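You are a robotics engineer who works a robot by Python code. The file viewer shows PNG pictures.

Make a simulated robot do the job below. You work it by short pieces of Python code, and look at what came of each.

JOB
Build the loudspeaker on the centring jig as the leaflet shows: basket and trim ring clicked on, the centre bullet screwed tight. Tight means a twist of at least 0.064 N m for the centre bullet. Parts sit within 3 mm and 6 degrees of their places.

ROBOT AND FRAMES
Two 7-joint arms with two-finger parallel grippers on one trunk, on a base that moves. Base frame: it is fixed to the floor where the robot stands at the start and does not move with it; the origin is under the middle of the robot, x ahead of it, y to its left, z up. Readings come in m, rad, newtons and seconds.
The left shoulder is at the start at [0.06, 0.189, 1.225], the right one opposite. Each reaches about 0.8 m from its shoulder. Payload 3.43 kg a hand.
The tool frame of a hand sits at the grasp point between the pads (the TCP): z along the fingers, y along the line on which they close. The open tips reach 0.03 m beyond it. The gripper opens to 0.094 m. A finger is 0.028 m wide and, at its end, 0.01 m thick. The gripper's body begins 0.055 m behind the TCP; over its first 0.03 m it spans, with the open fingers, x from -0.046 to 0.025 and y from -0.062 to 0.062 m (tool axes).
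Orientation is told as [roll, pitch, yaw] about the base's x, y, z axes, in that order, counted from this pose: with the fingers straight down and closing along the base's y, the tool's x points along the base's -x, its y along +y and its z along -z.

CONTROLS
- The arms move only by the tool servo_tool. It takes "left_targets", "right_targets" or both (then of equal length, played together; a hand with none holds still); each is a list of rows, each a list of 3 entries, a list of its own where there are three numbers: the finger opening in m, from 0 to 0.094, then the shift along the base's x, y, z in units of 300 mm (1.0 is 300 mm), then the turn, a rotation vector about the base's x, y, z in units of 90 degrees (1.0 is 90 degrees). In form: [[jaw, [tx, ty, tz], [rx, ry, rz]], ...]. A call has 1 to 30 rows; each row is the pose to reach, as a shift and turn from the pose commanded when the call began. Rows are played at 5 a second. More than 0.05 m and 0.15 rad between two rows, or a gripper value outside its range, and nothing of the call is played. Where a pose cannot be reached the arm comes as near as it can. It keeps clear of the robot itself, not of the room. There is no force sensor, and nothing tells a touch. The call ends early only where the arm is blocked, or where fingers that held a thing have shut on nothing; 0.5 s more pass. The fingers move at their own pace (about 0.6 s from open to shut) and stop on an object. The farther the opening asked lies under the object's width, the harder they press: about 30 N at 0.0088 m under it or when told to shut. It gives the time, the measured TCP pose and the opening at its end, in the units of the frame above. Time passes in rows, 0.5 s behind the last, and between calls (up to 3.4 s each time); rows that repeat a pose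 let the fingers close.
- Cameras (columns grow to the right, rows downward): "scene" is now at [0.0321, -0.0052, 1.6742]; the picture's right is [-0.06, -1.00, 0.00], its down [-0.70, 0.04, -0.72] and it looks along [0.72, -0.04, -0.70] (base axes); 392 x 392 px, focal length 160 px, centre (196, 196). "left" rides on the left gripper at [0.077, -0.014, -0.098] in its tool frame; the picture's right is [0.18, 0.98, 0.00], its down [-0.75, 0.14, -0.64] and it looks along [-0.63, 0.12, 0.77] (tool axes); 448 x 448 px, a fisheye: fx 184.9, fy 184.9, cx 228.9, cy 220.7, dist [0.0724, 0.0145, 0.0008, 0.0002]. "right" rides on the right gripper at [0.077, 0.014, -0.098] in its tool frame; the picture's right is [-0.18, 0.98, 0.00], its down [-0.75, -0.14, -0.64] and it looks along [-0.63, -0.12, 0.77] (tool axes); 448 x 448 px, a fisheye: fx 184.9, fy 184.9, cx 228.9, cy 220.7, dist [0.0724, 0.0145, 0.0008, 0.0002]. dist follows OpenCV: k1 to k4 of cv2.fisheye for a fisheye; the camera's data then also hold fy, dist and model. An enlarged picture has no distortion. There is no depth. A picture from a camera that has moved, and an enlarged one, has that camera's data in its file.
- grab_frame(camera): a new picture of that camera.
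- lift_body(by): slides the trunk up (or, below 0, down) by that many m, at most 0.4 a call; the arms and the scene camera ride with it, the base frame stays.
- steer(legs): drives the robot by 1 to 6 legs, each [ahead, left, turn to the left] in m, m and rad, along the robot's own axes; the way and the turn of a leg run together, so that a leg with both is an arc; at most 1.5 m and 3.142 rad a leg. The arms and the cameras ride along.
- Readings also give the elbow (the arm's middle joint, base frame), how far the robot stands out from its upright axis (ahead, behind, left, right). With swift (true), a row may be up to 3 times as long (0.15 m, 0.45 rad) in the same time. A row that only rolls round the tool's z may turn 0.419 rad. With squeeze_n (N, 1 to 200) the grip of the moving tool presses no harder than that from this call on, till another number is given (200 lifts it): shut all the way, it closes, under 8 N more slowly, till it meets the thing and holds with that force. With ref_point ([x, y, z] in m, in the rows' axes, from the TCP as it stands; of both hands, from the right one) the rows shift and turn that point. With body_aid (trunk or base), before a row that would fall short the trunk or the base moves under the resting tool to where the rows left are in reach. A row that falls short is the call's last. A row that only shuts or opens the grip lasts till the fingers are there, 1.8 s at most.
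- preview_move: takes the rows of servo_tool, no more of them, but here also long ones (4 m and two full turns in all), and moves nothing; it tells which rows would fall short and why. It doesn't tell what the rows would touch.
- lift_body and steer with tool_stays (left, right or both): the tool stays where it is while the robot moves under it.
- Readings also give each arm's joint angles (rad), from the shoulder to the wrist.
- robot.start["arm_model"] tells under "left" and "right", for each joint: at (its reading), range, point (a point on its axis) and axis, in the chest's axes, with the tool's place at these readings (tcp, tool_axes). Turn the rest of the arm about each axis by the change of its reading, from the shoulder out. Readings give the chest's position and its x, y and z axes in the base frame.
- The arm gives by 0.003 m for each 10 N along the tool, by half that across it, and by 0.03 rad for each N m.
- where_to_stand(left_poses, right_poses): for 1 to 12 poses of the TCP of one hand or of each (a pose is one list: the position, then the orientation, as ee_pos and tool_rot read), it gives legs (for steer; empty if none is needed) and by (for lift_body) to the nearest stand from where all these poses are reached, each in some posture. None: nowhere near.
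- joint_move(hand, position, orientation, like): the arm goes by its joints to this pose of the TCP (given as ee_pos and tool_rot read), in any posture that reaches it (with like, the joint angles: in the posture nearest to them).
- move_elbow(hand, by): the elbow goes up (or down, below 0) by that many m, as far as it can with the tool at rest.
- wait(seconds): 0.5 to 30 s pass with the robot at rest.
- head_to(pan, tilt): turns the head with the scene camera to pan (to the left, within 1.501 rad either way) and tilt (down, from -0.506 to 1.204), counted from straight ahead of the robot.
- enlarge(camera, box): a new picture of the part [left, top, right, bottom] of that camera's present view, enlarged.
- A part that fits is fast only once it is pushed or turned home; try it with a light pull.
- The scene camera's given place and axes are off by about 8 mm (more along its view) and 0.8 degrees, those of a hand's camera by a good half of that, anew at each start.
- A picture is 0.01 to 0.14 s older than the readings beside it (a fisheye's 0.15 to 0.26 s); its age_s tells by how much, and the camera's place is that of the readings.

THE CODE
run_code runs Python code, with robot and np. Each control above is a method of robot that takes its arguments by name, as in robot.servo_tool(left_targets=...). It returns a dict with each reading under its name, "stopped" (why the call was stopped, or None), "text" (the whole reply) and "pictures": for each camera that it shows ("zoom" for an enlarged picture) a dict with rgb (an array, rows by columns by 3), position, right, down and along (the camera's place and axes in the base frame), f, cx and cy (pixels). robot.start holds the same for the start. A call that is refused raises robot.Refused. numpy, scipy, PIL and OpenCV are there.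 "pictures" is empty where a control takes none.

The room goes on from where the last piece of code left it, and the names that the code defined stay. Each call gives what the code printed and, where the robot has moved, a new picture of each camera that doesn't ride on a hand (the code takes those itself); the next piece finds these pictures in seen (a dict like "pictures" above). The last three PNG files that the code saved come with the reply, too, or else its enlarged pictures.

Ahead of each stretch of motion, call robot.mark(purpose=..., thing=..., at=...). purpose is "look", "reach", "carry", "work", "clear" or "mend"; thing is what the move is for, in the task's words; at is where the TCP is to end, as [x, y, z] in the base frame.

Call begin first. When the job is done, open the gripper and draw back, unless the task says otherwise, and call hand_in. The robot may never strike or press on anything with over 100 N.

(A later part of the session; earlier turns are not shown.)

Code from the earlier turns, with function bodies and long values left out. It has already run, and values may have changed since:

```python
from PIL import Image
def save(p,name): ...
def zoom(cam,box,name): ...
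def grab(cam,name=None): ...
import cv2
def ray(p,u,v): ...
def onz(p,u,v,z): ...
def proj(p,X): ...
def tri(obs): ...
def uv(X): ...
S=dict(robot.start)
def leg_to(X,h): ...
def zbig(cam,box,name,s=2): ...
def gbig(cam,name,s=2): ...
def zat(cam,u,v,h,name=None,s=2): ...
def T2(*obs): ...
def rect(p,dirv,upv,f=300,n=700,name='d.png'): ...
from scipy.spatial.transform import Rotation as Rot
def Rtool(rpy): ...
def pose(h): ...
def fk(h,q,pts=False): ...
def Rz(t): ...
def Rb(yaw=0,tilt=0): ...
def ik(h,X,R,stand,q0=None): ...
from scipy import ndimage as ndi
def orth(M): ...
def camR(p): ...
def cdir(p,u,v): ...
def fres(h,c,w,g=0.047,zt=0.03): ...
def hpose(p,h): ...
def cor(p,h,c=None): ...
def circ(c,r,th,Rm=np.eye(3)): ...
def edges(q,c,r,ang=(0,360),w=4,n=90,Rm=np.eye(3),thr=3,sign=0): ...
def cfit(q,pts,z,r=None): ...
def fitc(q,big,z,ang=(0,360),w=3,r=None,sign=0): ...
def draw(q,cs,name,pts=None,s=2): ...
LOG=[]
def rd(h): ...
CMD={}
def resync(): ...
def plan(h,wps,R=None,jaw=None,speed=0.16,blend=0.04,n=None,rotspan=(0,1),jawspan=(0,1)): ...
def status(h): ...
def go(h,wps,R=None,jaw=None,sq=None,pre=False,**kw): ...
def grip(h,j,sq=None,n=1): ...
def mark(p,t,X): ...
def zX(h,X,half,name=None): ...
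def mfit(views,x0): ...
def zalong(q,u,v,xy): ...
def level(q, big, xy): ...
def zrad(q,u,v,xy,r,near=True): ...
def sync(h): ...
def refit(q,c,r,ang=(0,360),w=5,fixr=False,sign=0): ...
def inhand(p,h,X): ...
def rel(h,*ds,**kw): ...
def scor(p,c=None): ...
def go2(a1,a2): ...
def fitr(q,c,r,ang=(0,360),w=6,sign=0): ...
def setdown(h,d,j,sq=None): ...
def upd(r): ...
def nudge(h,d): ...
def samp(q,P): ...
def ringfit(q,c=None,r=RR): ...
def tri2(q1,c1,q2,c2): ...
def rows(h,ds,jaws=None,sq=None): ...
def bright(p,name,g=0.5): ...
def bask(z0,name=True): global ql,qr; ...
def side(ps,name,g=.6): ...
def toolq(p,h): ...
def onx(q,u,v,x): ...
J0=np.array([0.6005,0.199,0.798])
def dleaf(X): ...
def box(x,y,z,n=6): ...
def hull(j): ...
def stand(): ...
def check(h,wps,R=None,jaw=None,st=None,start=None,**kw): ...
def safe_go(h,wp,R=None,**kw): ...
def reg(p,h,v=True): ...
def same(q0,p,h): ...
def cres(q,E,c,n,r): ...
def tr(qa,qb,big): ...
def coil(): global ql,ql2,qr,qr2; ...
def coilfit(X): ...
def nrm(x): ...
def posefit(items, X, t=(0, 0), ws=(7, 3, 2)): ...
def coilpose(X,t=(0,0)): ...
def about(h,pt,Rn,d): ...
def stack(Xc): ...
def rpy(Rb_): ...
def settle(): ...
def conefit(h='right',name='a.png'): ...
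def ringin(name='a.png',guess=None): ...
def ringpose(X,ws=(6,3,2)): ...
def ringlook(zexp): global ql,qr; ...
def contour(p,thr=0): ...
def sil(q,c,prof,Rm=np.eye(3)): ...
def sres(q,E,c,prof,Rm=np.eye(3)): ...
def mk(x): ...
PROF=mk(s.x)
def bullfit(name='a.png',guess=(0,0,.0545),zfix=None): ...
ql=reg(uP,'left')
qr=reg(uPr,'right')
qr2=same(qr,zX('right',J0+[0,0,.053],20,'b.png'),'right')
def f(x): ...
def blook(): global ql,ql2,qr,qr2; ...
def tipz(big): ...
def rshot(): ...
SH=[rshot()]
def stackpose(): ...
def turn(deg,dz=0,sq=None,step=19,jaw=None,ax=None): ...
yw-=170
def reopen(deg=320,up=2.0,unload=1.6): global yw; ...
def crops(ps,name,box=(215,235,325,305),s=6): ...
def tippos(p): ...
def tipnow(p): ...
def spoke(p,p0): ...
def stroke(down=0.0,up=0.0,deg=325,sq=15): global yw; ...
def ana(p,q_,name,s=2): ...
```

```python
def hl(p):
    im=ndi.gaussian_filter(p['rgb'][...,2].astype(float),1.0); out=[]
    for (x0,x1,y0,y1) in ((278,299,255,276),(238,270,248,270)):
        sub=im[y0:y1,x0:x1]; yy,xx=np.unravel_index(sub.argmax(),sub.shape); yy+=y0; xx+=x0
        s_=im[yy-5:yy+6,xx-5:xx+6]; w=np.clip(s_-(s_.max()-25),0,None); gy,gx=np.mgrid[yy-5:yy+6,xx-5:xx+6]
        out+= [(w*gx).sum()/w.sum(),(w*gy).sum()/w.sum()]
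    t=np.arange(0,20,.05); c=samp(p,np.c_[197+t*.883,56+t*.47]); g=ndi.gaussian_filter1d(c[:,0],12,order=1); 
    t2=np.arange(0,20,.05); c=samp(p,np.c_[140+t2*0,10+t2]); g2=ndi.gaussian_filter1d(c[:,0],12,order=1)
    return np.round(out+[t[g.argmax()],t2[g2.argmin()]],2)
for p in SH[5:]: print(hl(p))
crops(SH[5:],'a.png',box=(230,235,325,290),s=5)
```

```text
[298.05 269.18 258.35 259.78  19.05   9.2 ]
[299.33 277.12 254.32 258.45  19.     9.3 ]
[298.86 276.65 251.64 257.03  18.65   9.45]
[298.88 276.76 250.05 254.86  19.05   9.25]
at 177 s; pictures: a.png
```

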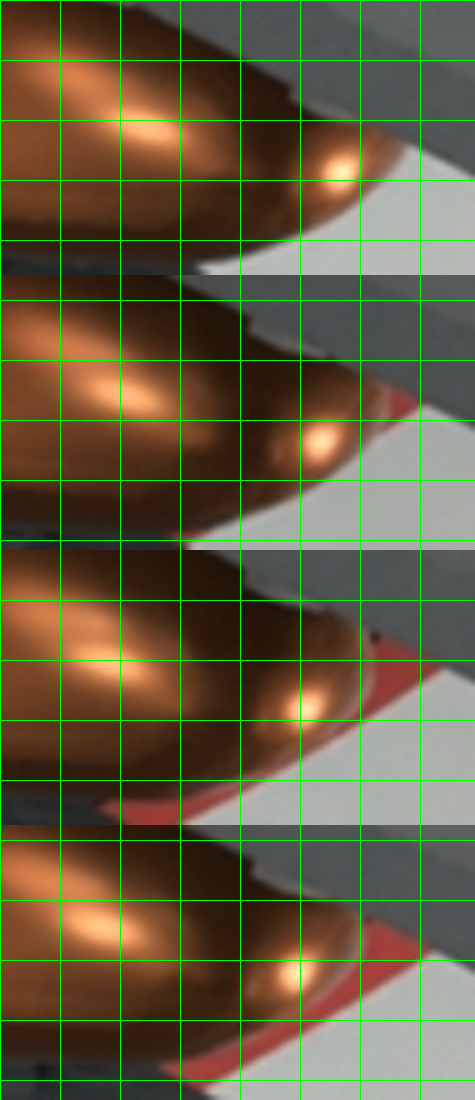

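```python
a_=proj(qr2,J0+[0,0,.050]); b_=proj(qr2,J0+[0,0,.051]); print('px/mm z',b_-a_,np.linalg.norm(b_-a_), 'u',proj(qr2,J0+[.001,0,.05])-a_,'v',proj(qr2,J0+[0,.001,.05])-a_)
X=J0+[0,0,.0168]
q3=same(qr,zX('right',J0+[0,0,.05],10),'right'); q3['rgb']=255*(q3['rgb']/255.)**.6
draw(q3,[(X+[0,0,h],r) for r,h in PROF[1:]],'a.png')
q4=same(ql,zat('left',229,197,20),'left'); q4['rgb']=255*(q4['rgb']/255.)**.6
draw(q4,[(X+[0,0,h],r) for r,h in PROF[1:]],'b.png')
```

```text
px/mm z [5.0213 2.6522] 5.678691480220958 u [-4.6178  3.671 ] v [3.9519 0.4292]
at 177 s; pictures: a.png, b.png
```

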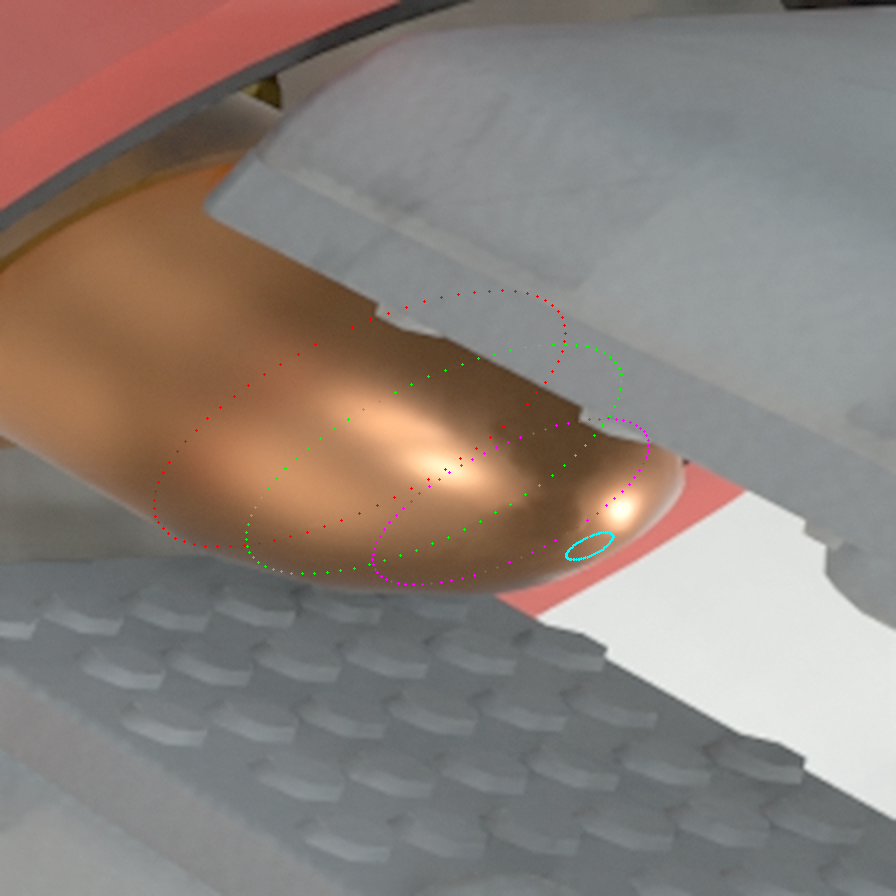

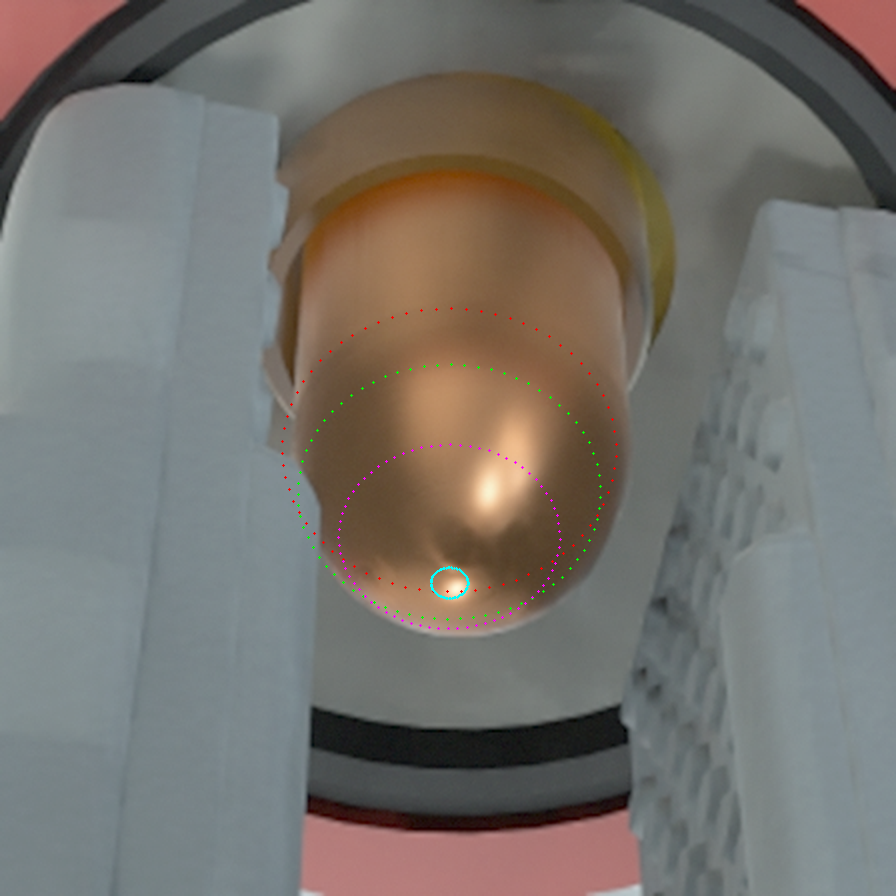

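```python
mark('work','centre bullet',CMD['left'][0]-[0,0,.004])
rows('left',[[0,0,0],[0,0,-3.5]],jaws=[0,0],sq=30)
pA=rshot()
turn(-150,dz=-0.3,step=22); yw-=150
pB=rshot(); side([pA,pB],'a.png'); ana(pA,pB,'b.png'); ana(SH[-1],pA,'c.png')
```

```text
left t 178.0 cmd [0.6016 0.1992 0.8672] cam-cmd mm [-1.6 -0.2  2. ] rd-cmd [-0.4  0.3  2.9] rot mrad [ 3.  3. -1.] gap 0.0135
left t 180.0 cmd [0.6011 0.1996 0.8669] cam-cmd mm [-0.4 -1.1  3.5] rd-cmd [ 1.  -0.6  2.6] rot mrad [ 1. -1.  3.] gap 0.0134
at 180 s; pictures: scene, a.png, b.png, c.png
```

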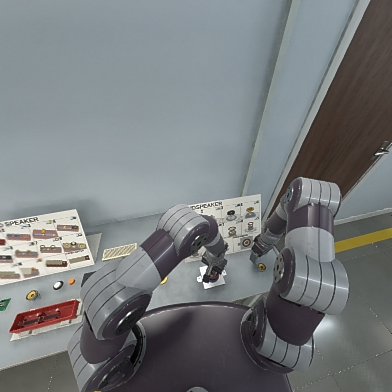

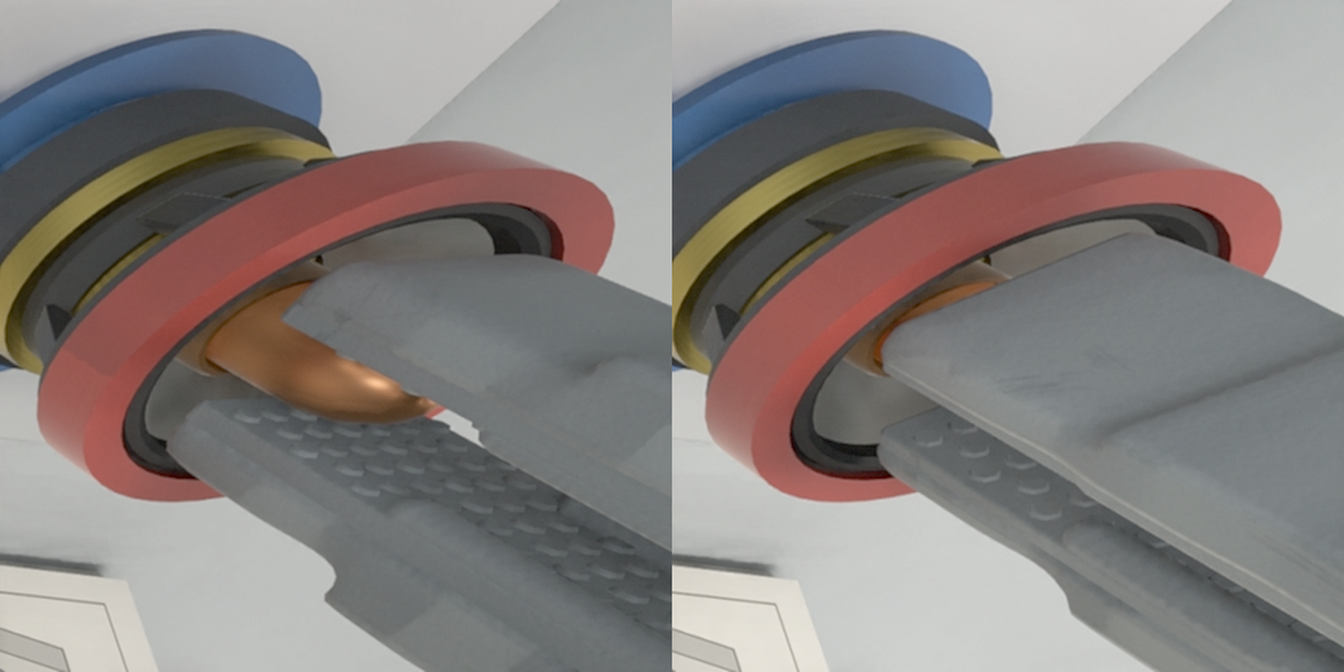

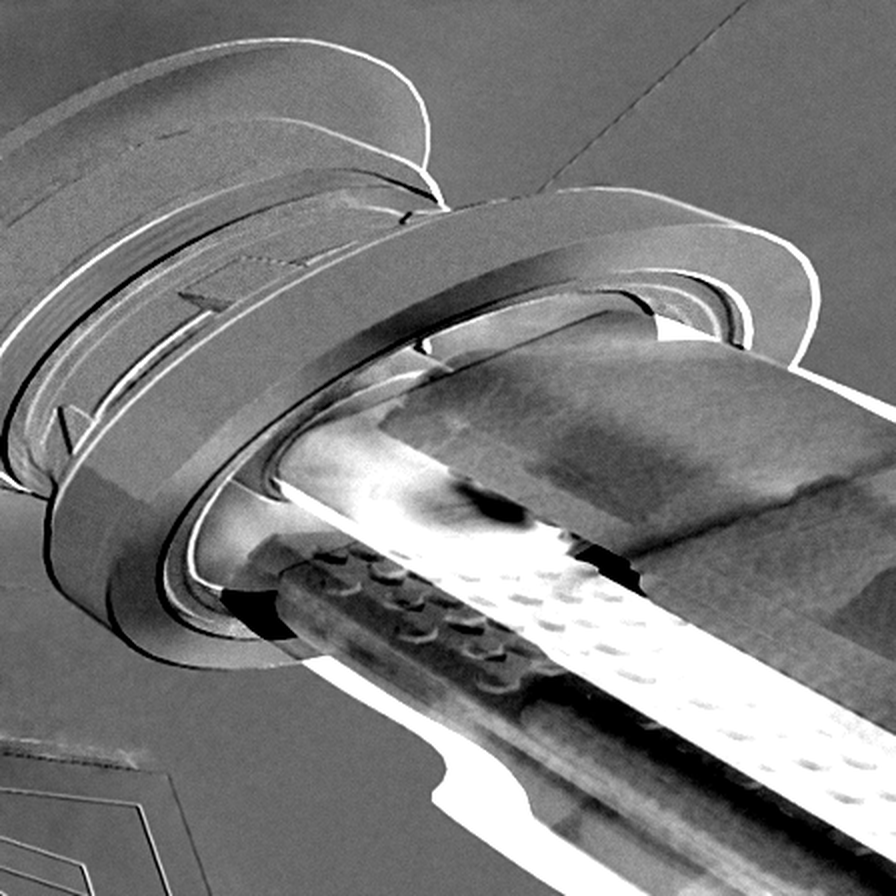

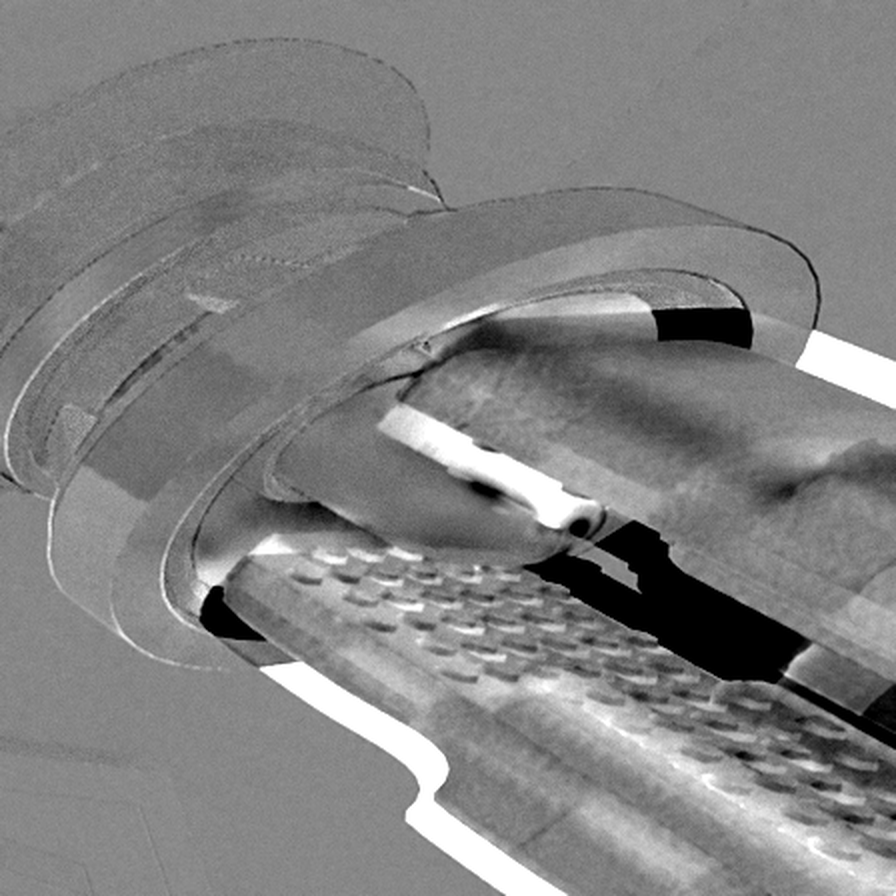

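```python
def lshot(): return zat('left',229,197,28)
lB=lshot()
turn(-170,dz=-0.33,step=22); yw-=170
pC=rshot(); lC=lshot(); side([pB,pC],'a.png'); side([lB,lC],'b.png')
```

```text
left t 182.3 cmd [0.6017 0.1994 0.8666] cam-cmd mm [-0.1  0.   3.4] rd-cmd [-0.  -0.7  3. ] rot mrad [ 4. -4.  2.] gap 0.0134
at 182 s; pictures: scene, a.png, b.png
```

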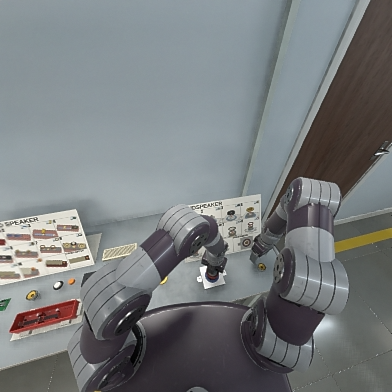

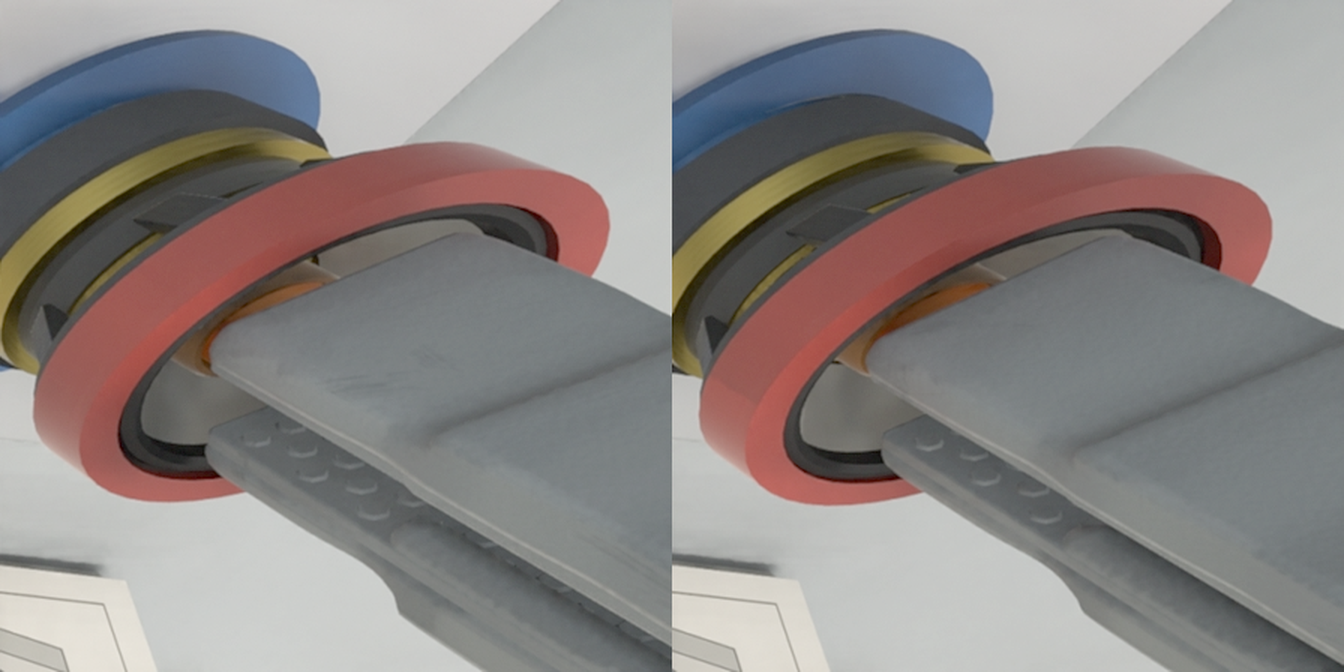

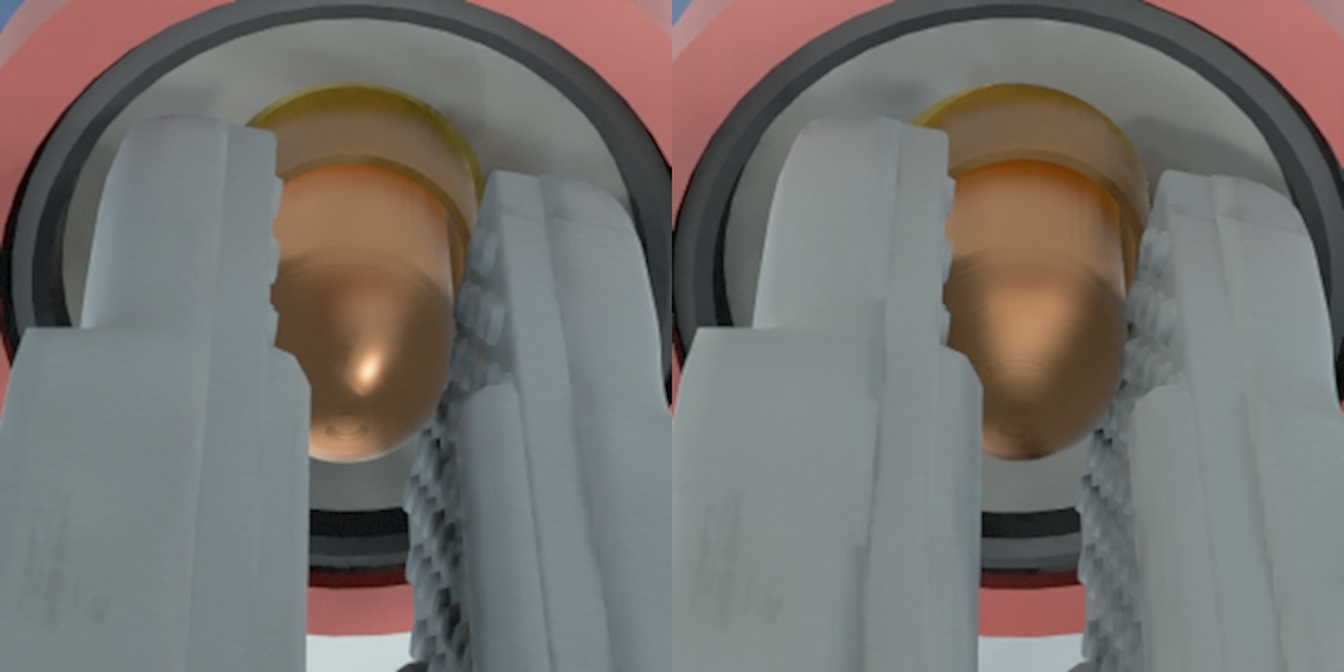

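```python
X=blook(); stackpose()
for q,n in ((ql,'a.png'),(qr,'b.png')):
    q_=dict(q); q_['rgb']=255*(q['rgb']/255.)**.6; draw(q_,[],n)
```

```text
left ring [0.6016 0.2002 0.798 ] 34.0 90 0.048
right ring [0.6    0.2001 0.798 ] 33.9 125 0.091
foot by hand [-0.5883 -0.1936 17.5814] tips [-0.39   -0.4037 40.8817]
top [ 0.57 -0.9  42.62] lean deg [ 0.31 -0.32] scale [0.989 0.993 0.989 0.991 0.983] res 0.031
at 182 s; pictures: a.png, b.png
```

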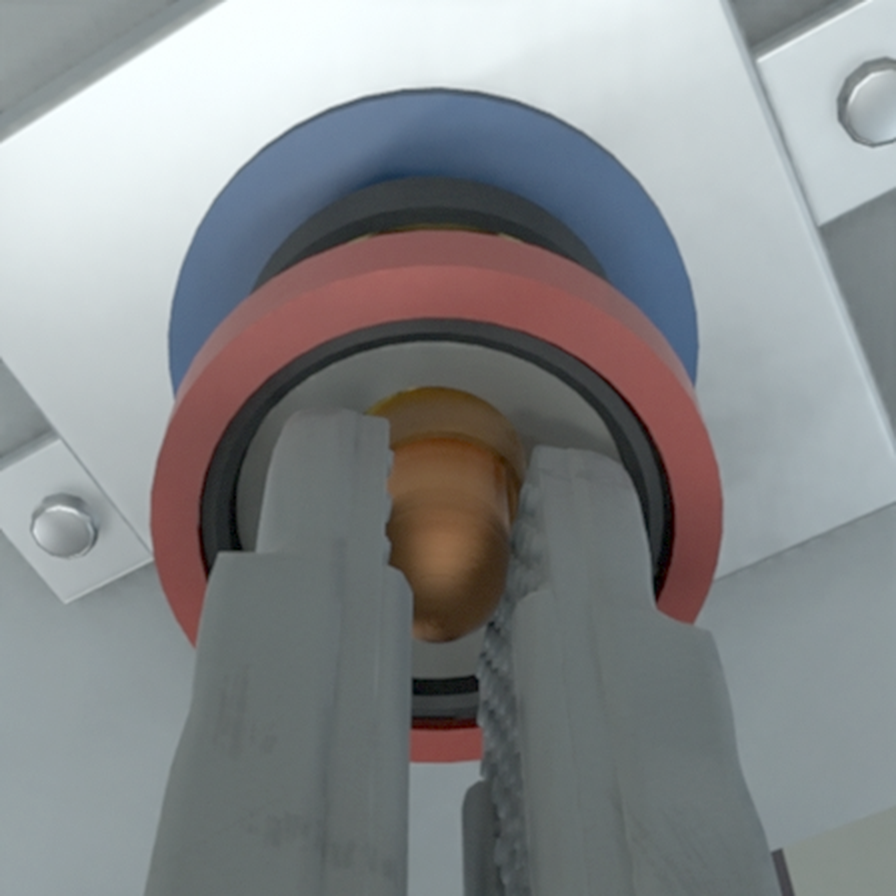

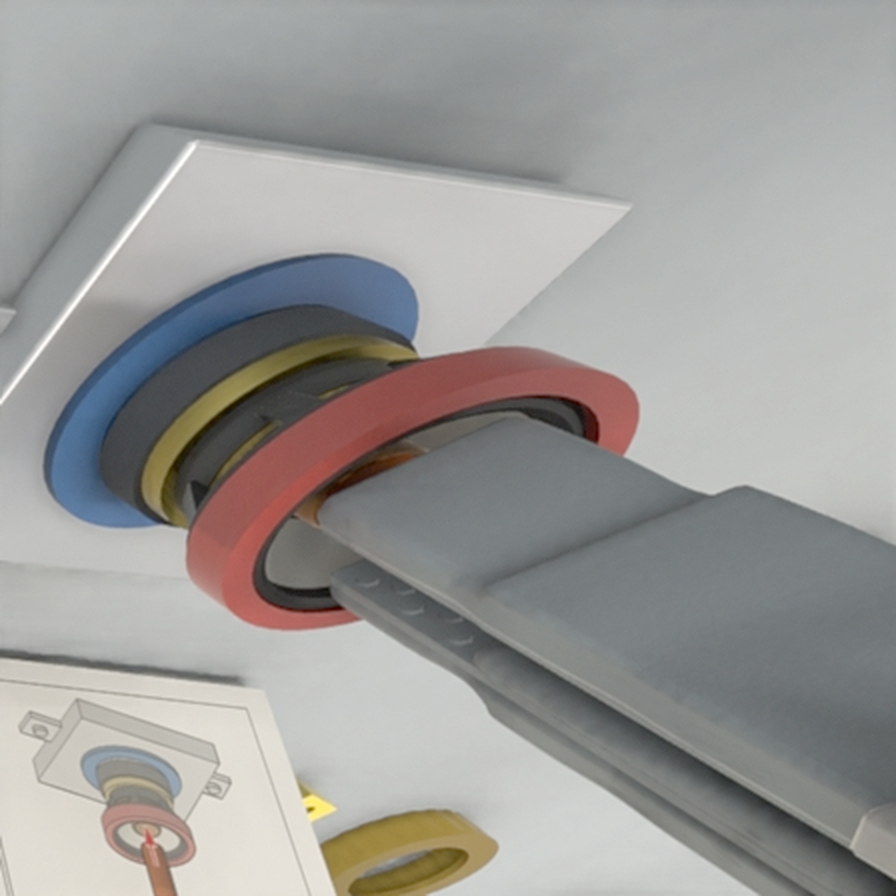

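```python
print(S['left_joints'] if 'left_joints' in S else [k for k in S])
mark('work','centre bullet',CMD['left'][0]+[0,0,.0035])
reopen(140,0.0,3.5)
SH.append(rshot()); print(hl(SH[-2]),hl(SH[-1])); X=blook(); stackpose(); side([SH[2],SH[-1]],'c.png')
```

```text
['stopped', 'text', 'time', 'left_ee_pos', 'left_tool_rot', 'left_finger_gap', 'left_joint angles', 'left_elbow', 'right_ee_pos', 'right_tool_rot', 'right_finger_gap', 'right_joint angles', 'right_elbow', 'trunk travel left (down, up)', 'robot x, y, heading', 'stands out', 'chest position', 'chest axes', 'head pan, tilt', 'pictures', 'arm_model', "left joints allow a turn about the tool's z of", "right joints allow a turn about the tool's z of", 'left hand out of reach, approached as far as the arm can']
left t 183.2 cmd [0.6017 0.1994 0.8701] cam-cmd mm [-0.4  0.7 -0.6] rd-cmd [-0.4  0.3  0.1] rot mrad [ 4. -2. -2.] gap 0.0192
left t 185.5 cmd [0.6012 0.1998 0.8701] cam-cmd mm [-0.  -1.3 -0.9] rd-cmd [-0.7  0.2 -0.9] rot mrad [2. 3. 2.] gap 0.0192
left t 186.0 cmd [0.6012 0.1998 0.8701] cam-cmd mm [ 0.2 -1.4 -0.8] rd-cmd [-0.7  0.1 -0.8] rot mrad [2. 3. 0.] gap 0.0192
[298.88 276.76 250.05 254.86  19.05   9.25] [298.84 276.62 242.86 256.39  19.05   9.2 ]
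Traceback (most recent call last):
  File "code133", line 4, in <module>
    SH.append(rshot()); print(hl(SH[-2]),hl(SH[-1])); X=blook(); stackpose(); side([SH[2],SH[-1]],'c.png')
                                                        ~~~~~^^
  File "code115", line 5, in blook
    L=zX('left',J0+[0,0,.025],52); Rr=zX('right',J0+[0,0,.03],40); ql=reg(L,'left'); qr=reg(Rr,'right')
                                      ~~^^^^^^^^^^^^^^^^^^^^^^^^^
  File "code18", line 47, in zX
    p=grab(h); u,v=proj(cor(p,h),np.array(X,float)); return zat(h,u,v,half,name)
                                                            ~~~^^^^^^^^^^^^^^^^^
  File "code9", line 3, in zat
    p=robot.enlarge(camera=cam,box=box)['pictures']['zoom']
      ~~~~~~~~~~~~~^^^^^^^^^^^^^^^^^^^^
Refused: 449 is not a number from 0 to 448
at 186 s; pictures: scene, 793_zoom.png, 795_zoom.png
```

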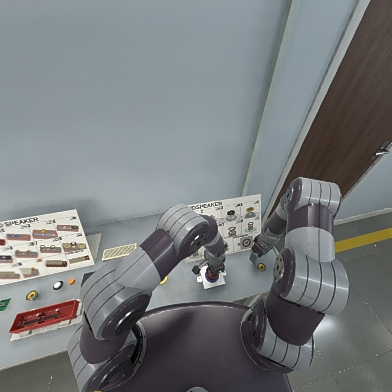

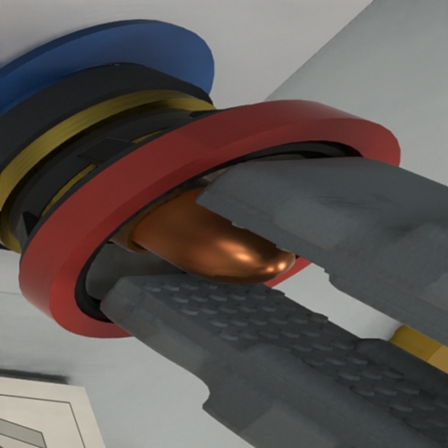

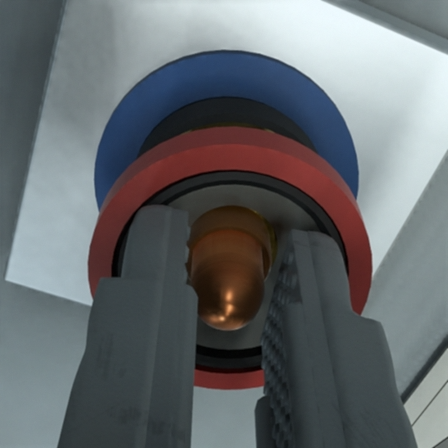

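```python
def zX(h,X,half,name=None):
    p=grab(h); u,v=proj(cor(p,h),np.array(X,float)); u=np.clip(u,half,448-half); v=np.clip(v,half,448-half); return zat(h,u,v,half,name)
X=blook(); stackpose()
l0=lshot()
mark('work','centre bullet',CMD['left'][0]-[0,0,.006])
rows('left',[[0,0,0],[0,0,-3],[0,0,-6]],jaws=[0,0,0],sq=60)
l1=lshot(); p1=rshot(); side([l0,l1],'a.png'); side([SH[-1],p1],'b.png')
```

```text
left ring [0.6012 0.1981 0.798 ] 33.83 93 0.048
right ring [0.6014 0.1999 0.798 ] 33.97 125 0.045
foot by hand [ 0.2481 -0.0495 17.5241] tips [ 0.1564  0.185  40.8248]
top [ 0.84 -0.04 42.53] lean deg [0.12 0.09] scale [0.996 1.001 0.993 0.998 0.991] res 0.037
left t 187.1 cmd [0.6012 0.1998 0.8641] cam-cmd mm [-0.  -1.5  5.1] rd-cmd [-0.8 -0.1  5.1] rot mrad [ 4.  1. -1.] gap 0.0134
at 187 s; pictures: scene, a.png, b.png
```

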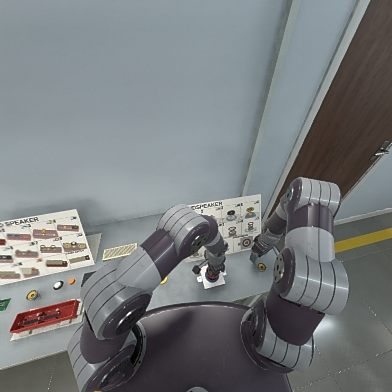

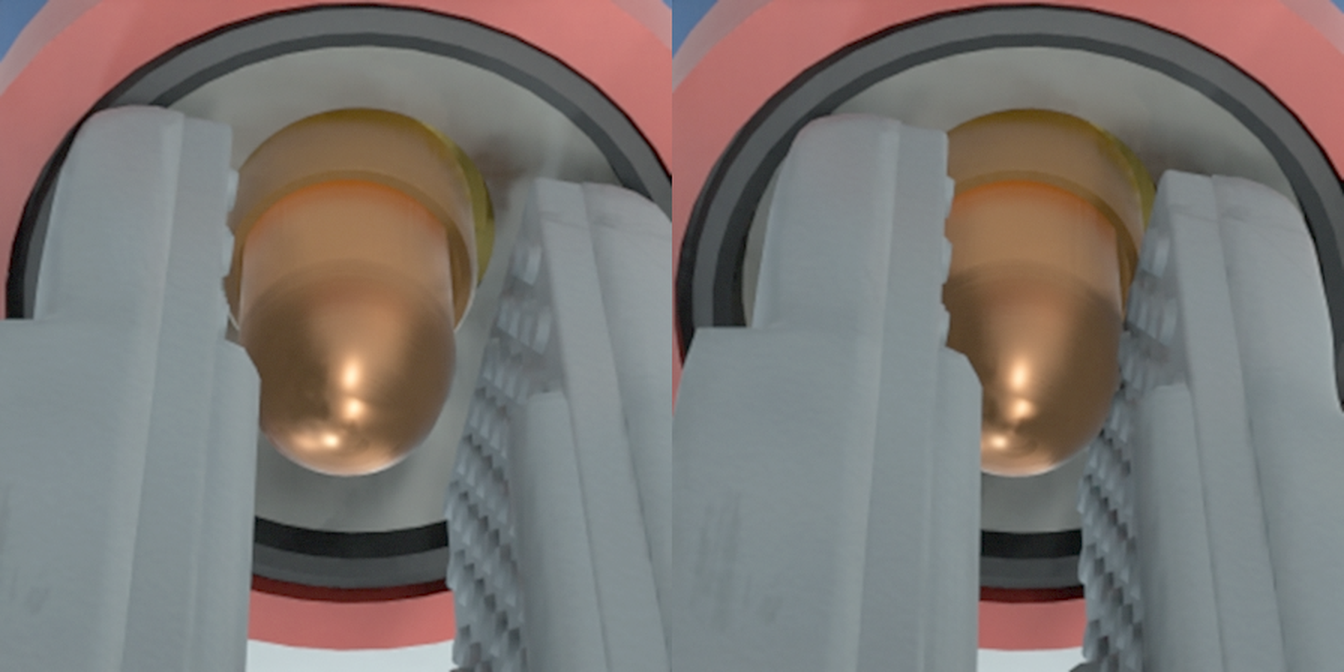

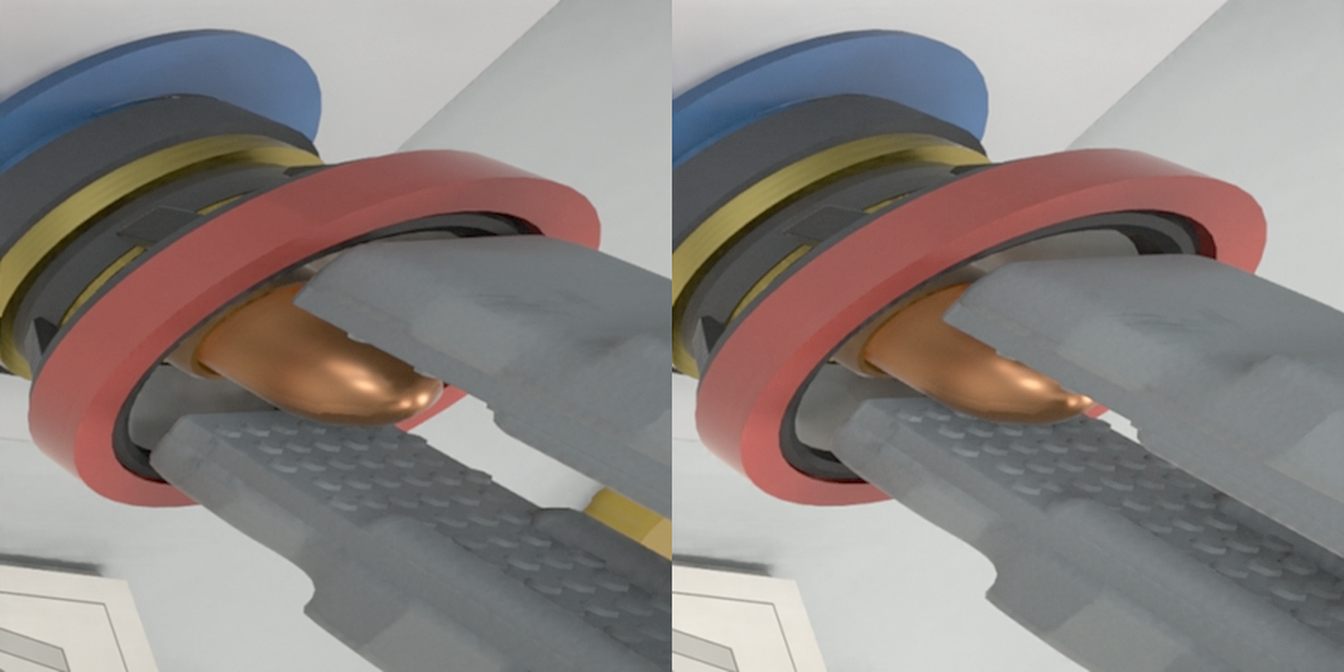

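```python
def tipL(p):
    t=np.arange(0,60,.1); c=samp(p,np.c_[229+0*t,285+t]); g=ndi.gaussian_filter1d(c[:,2]-c[:,0],10,order=1); return round(285+t[g.argmax()],1)
turn(-20,dz=-2.5,step=8); yw-=20
l2=lshot(); p2=rshot(); side([l1,l2],'a.png'); side([p1,p2],'b.png'); print([tipL(p) for p in (lB,lC,l0,l1,l2)])
```

```text
left t 188.3 cmd [0.6014 0.1998 0.8616] cam-cmd mm [-0.2 -1.5  5.4] rd-cmd [-0.5  0.9  5.6] rot mrad [-3. -5. 10.] gap 0.0139
[np.float64(307.3), np.float64(307.8), np.float64(316.3), np.float64(316.6), np.float64(322.8)]
at 188 s; pictures: scene, a.png, b.png
```

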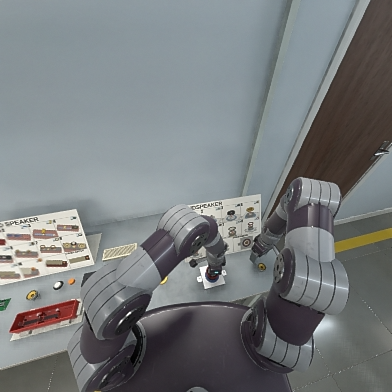

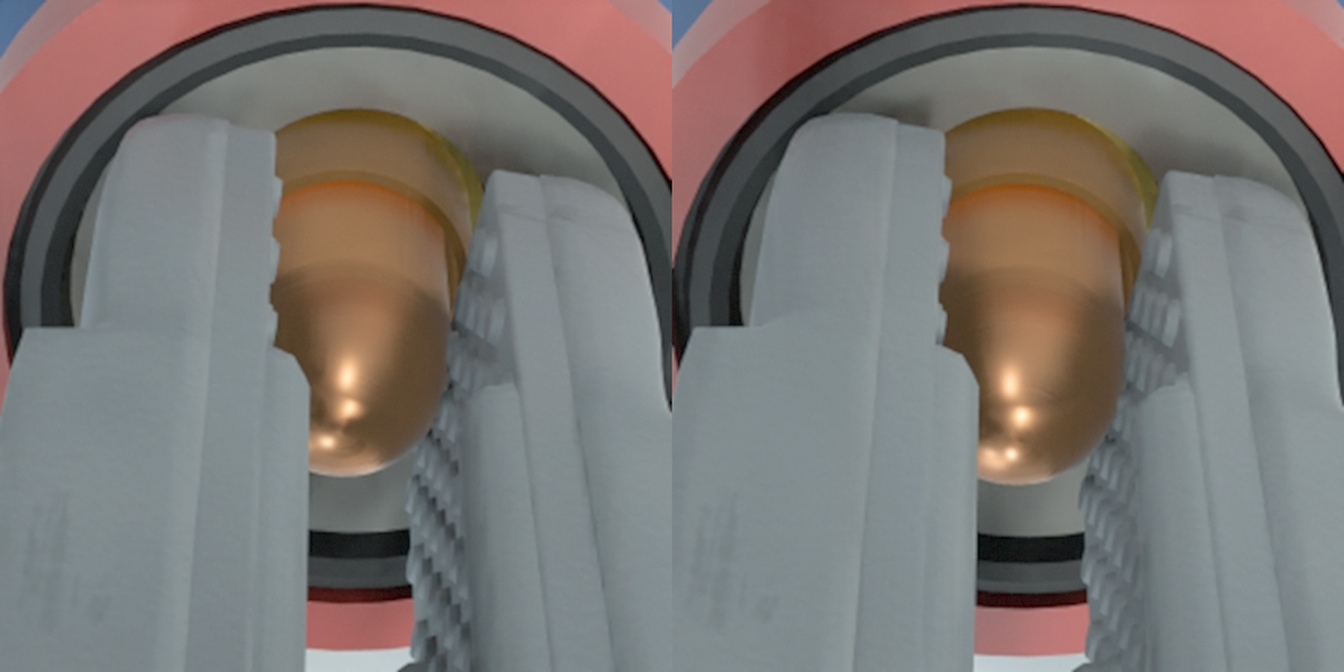

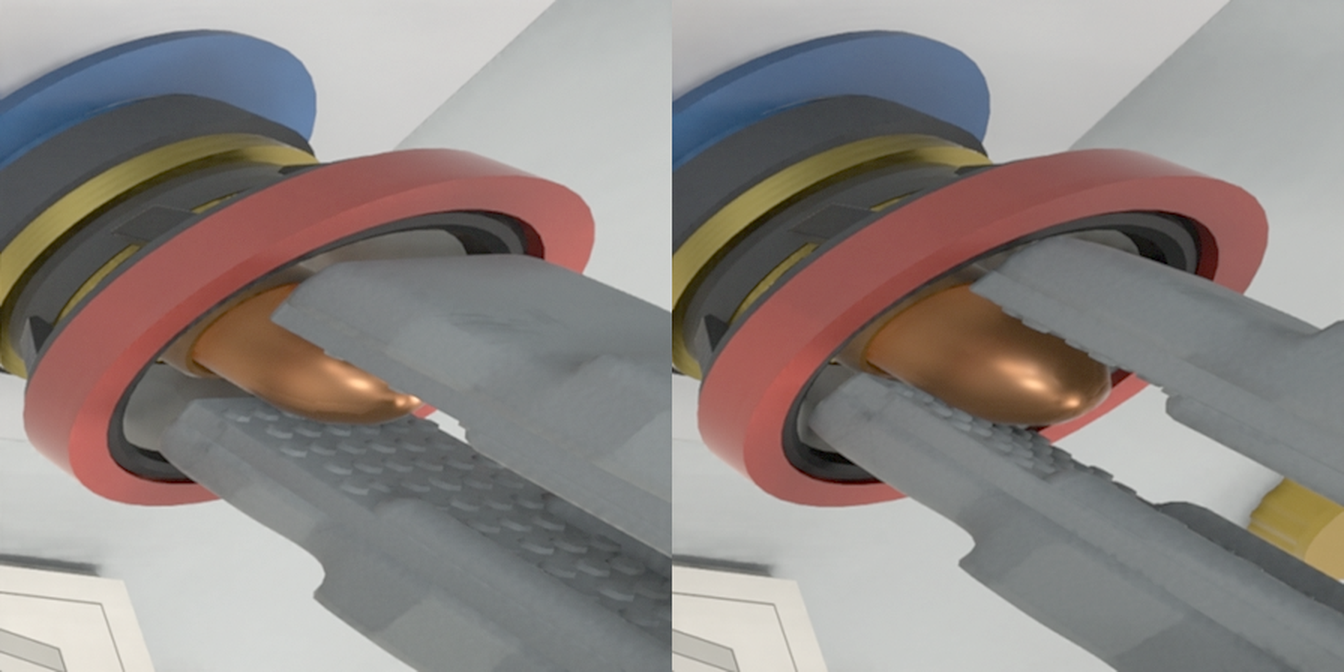

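```python
X=blook(); stackpose()
q3=zX('right',J0+[0.012,0,.041],12); q3['rgb']=255*(q3['rgb']/255.)**.55; draw(q3,[],'a.png')
# unwrap the basket's spoke zone in the right camera
def unwrap(p,c,r0=.0195,z0=.0195,r1=.0215,z1=.026):
    q=same(qr,p,'right'); an=np.radians(np.arange(170,350,.2)); rr=[]
    for f in np.linspace(1.3,-.6,60):
        r=r0+(r1-r0)*f; z=z0+(z1-z0)*f; rr.append(samp(q,proj(q,np.c_[c[0]+r*np.cos(an),c[1]+r*np.sin(an),J0[2]+z+0*an])))
    im=255*(np.array(rr)/255)**.5; im[:6,::50]=(0,255,0); return im.astype(np.uint8)
im=np.vstack([unwrap(SH[2],J0+[-.0012,0,0]),unwrap(SH[7],J0+[-.0004,0,0]),unwrap(pA,J0+[-.0004,0,0]),unwrap(pC,J0+[.0006,0,0]),unwrap(p1,J0+[.001,0,0]),unwrap(p2,J0+[.001,0,0])]); Image.fromarray(im).resize((900,720)).save('b.png')
for l in LOG[-14:]:
    print((Rot.from_matrix(l[2]@l[5][1].T).as_rotvec()*1000).round(1),(Rot.from_matrix(l[4]@l[5][1].T).as_rotvec()*1000).round(1))
print(S['left_joint angles'])
```

```text
left ring [0.6012 0.1988 0.798 ] 33.76 93 0.037
right ring [0.6007 0.1968 0.798 ] 33.59 122 0.064
foot by hand [ 0.2684 -1.0404 15.45  ] tips [ 0.1032 -0.6561 38.7484]
top [ 0.56  0.07 42.22] lean deg [-0.12  0.16] scale [0.985 0.989 0.992 0.994 0.986] res 0.049
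[-0.1 -0.6  5.7] [2.  0.4 7.7]
[4.5 1.9 2.5] [4.4 3.8 2.7]
[ 3.5 -0.1 -1.8] [ 3.3  2.4 -2.5]
[-2.4  3.  -1.6] [-1.3  6.3 -2.5]
[ 1.4  1.9 -1.1] [2.  0.3 1.7]
[ 2.7  2.7 -0.7] [3.8 1.7 1.7]
[ 3.1  2.5 -1.3] [3.9 0.7 1.7]
[ 1.4 -0.5  2.8] [ 2.7 -1.7  3.7]
[ 4.1 -4.1  2.1] [ 2.2 -0.5  1.5]
[ 3.7 -2.5 -2.1] [3.5 1.  0.5]
[2.1 2.6 1.7] [2.6 2.5 3.3]
[1.9 2.5 0. ] [2.6 2.5 2.3]
[ 4.2  1.3 -0.6] [3.9 0.7 2.3]
[-3.1 -4.9 10.1] [-4.6 -3.3  9.3]
[-0.855, 0.539, 0.607, 1.614, -0.003, 0.375, -0.709]
at 188 s; pictures: a.png, b.png
```

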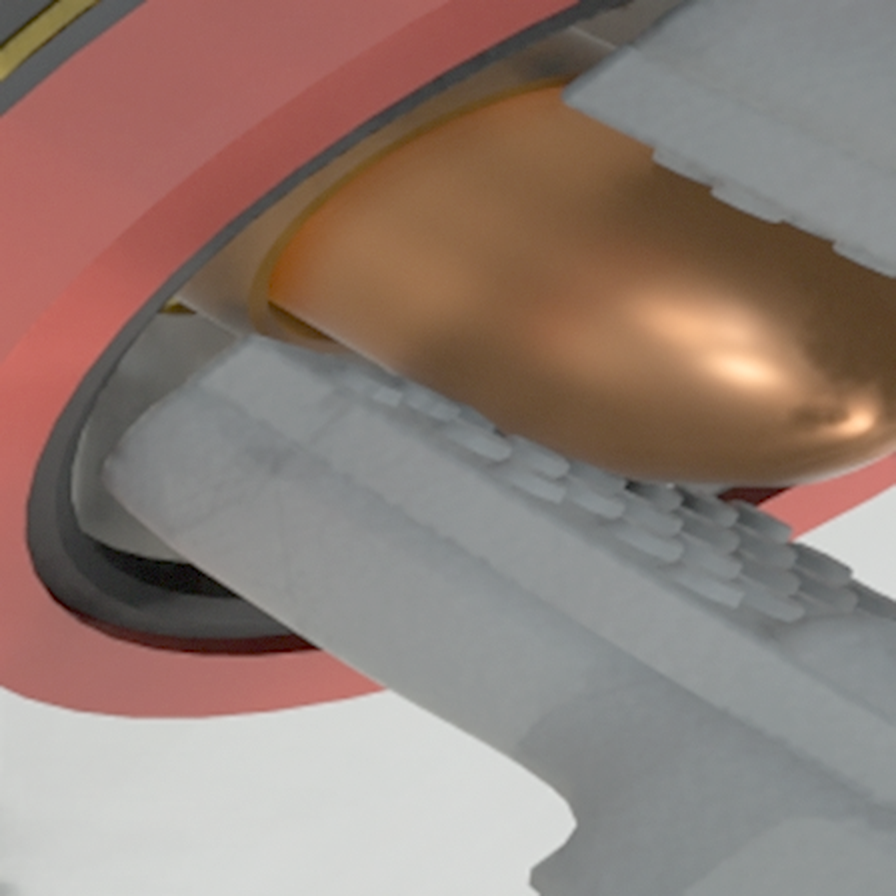

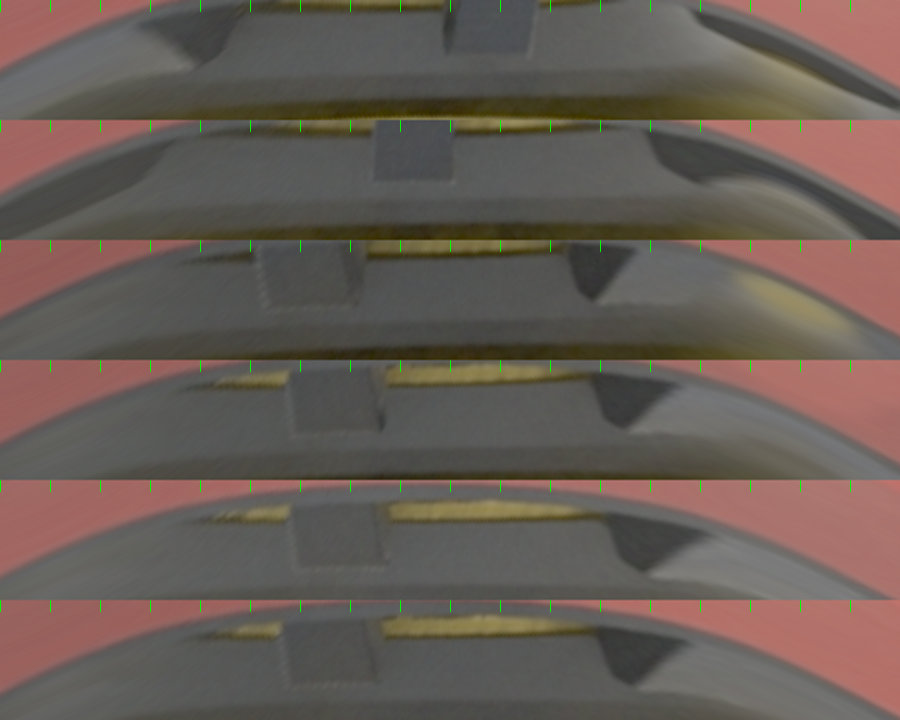

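```python
turn(-30,dz=1.6,step=8); yw-=30
l3=lshot(); p3=rshot(); print([tipL(p) for p in (l1,l2,l3)])
X=blook(); c3=stackpose()[0]
def unw(p,c):
    global qr
    return unwrap(p,c)
side([l2,l3],'a.png'); side([p2,p3],'c.png')
im=np.vstack([unwrap(SH[2],J0+[-.0012,0,0]),unwrap(p2,J0+[.001,0,0]),unwrap(p3,c3)]); Image.fromarray(im).resize((900,360)).save('b.png')
for l in LOG[-3:]:
    print((Rot.from_matrix(l[2]@l[5][1].T).as_rotvec()*1000).round(1),(Rot.from_matrix(l[4]@l[5][1].T).as_rotvec()*1000).round(1))
```

```text
left t 189.6 cmd [0.6015 0.1998 0.8632] cam-cmd mm [ 0.6 -0.1  3.3] rd-cmd [ 0.3 -0.1  5. ] rot mrad [2. 2. 8.] gap 0.014
[np.float64(316.6), np.float64(322.8), np.float64(322.2)]
left ring [0.6018 0.2007 0.798 ] 33.72 92 0.042
right ring [0.6012 0.1984 0.798 ] 33.91 125 0.069
foot by hand [-0.0063 -1.1604 15.0562] tips [ 0.1638 -0.9209 38.3565]
top [ 0.94 -0.22 42.5 ] lean deg [0.3  0.06] scale [0.984 0.987 0.991 0.999 0.992] res 0.024
[ 4.2  1.3 -0.6] [3.9 0.7 2.3]
[-3.1 -4.9 10.1] [-4.6 -3.3  9.3]
[2.4 2.4 7.8] [-0.1  1.4  8.9]
at 190 s; pictures: scene, a.png, c.png, b.png
```

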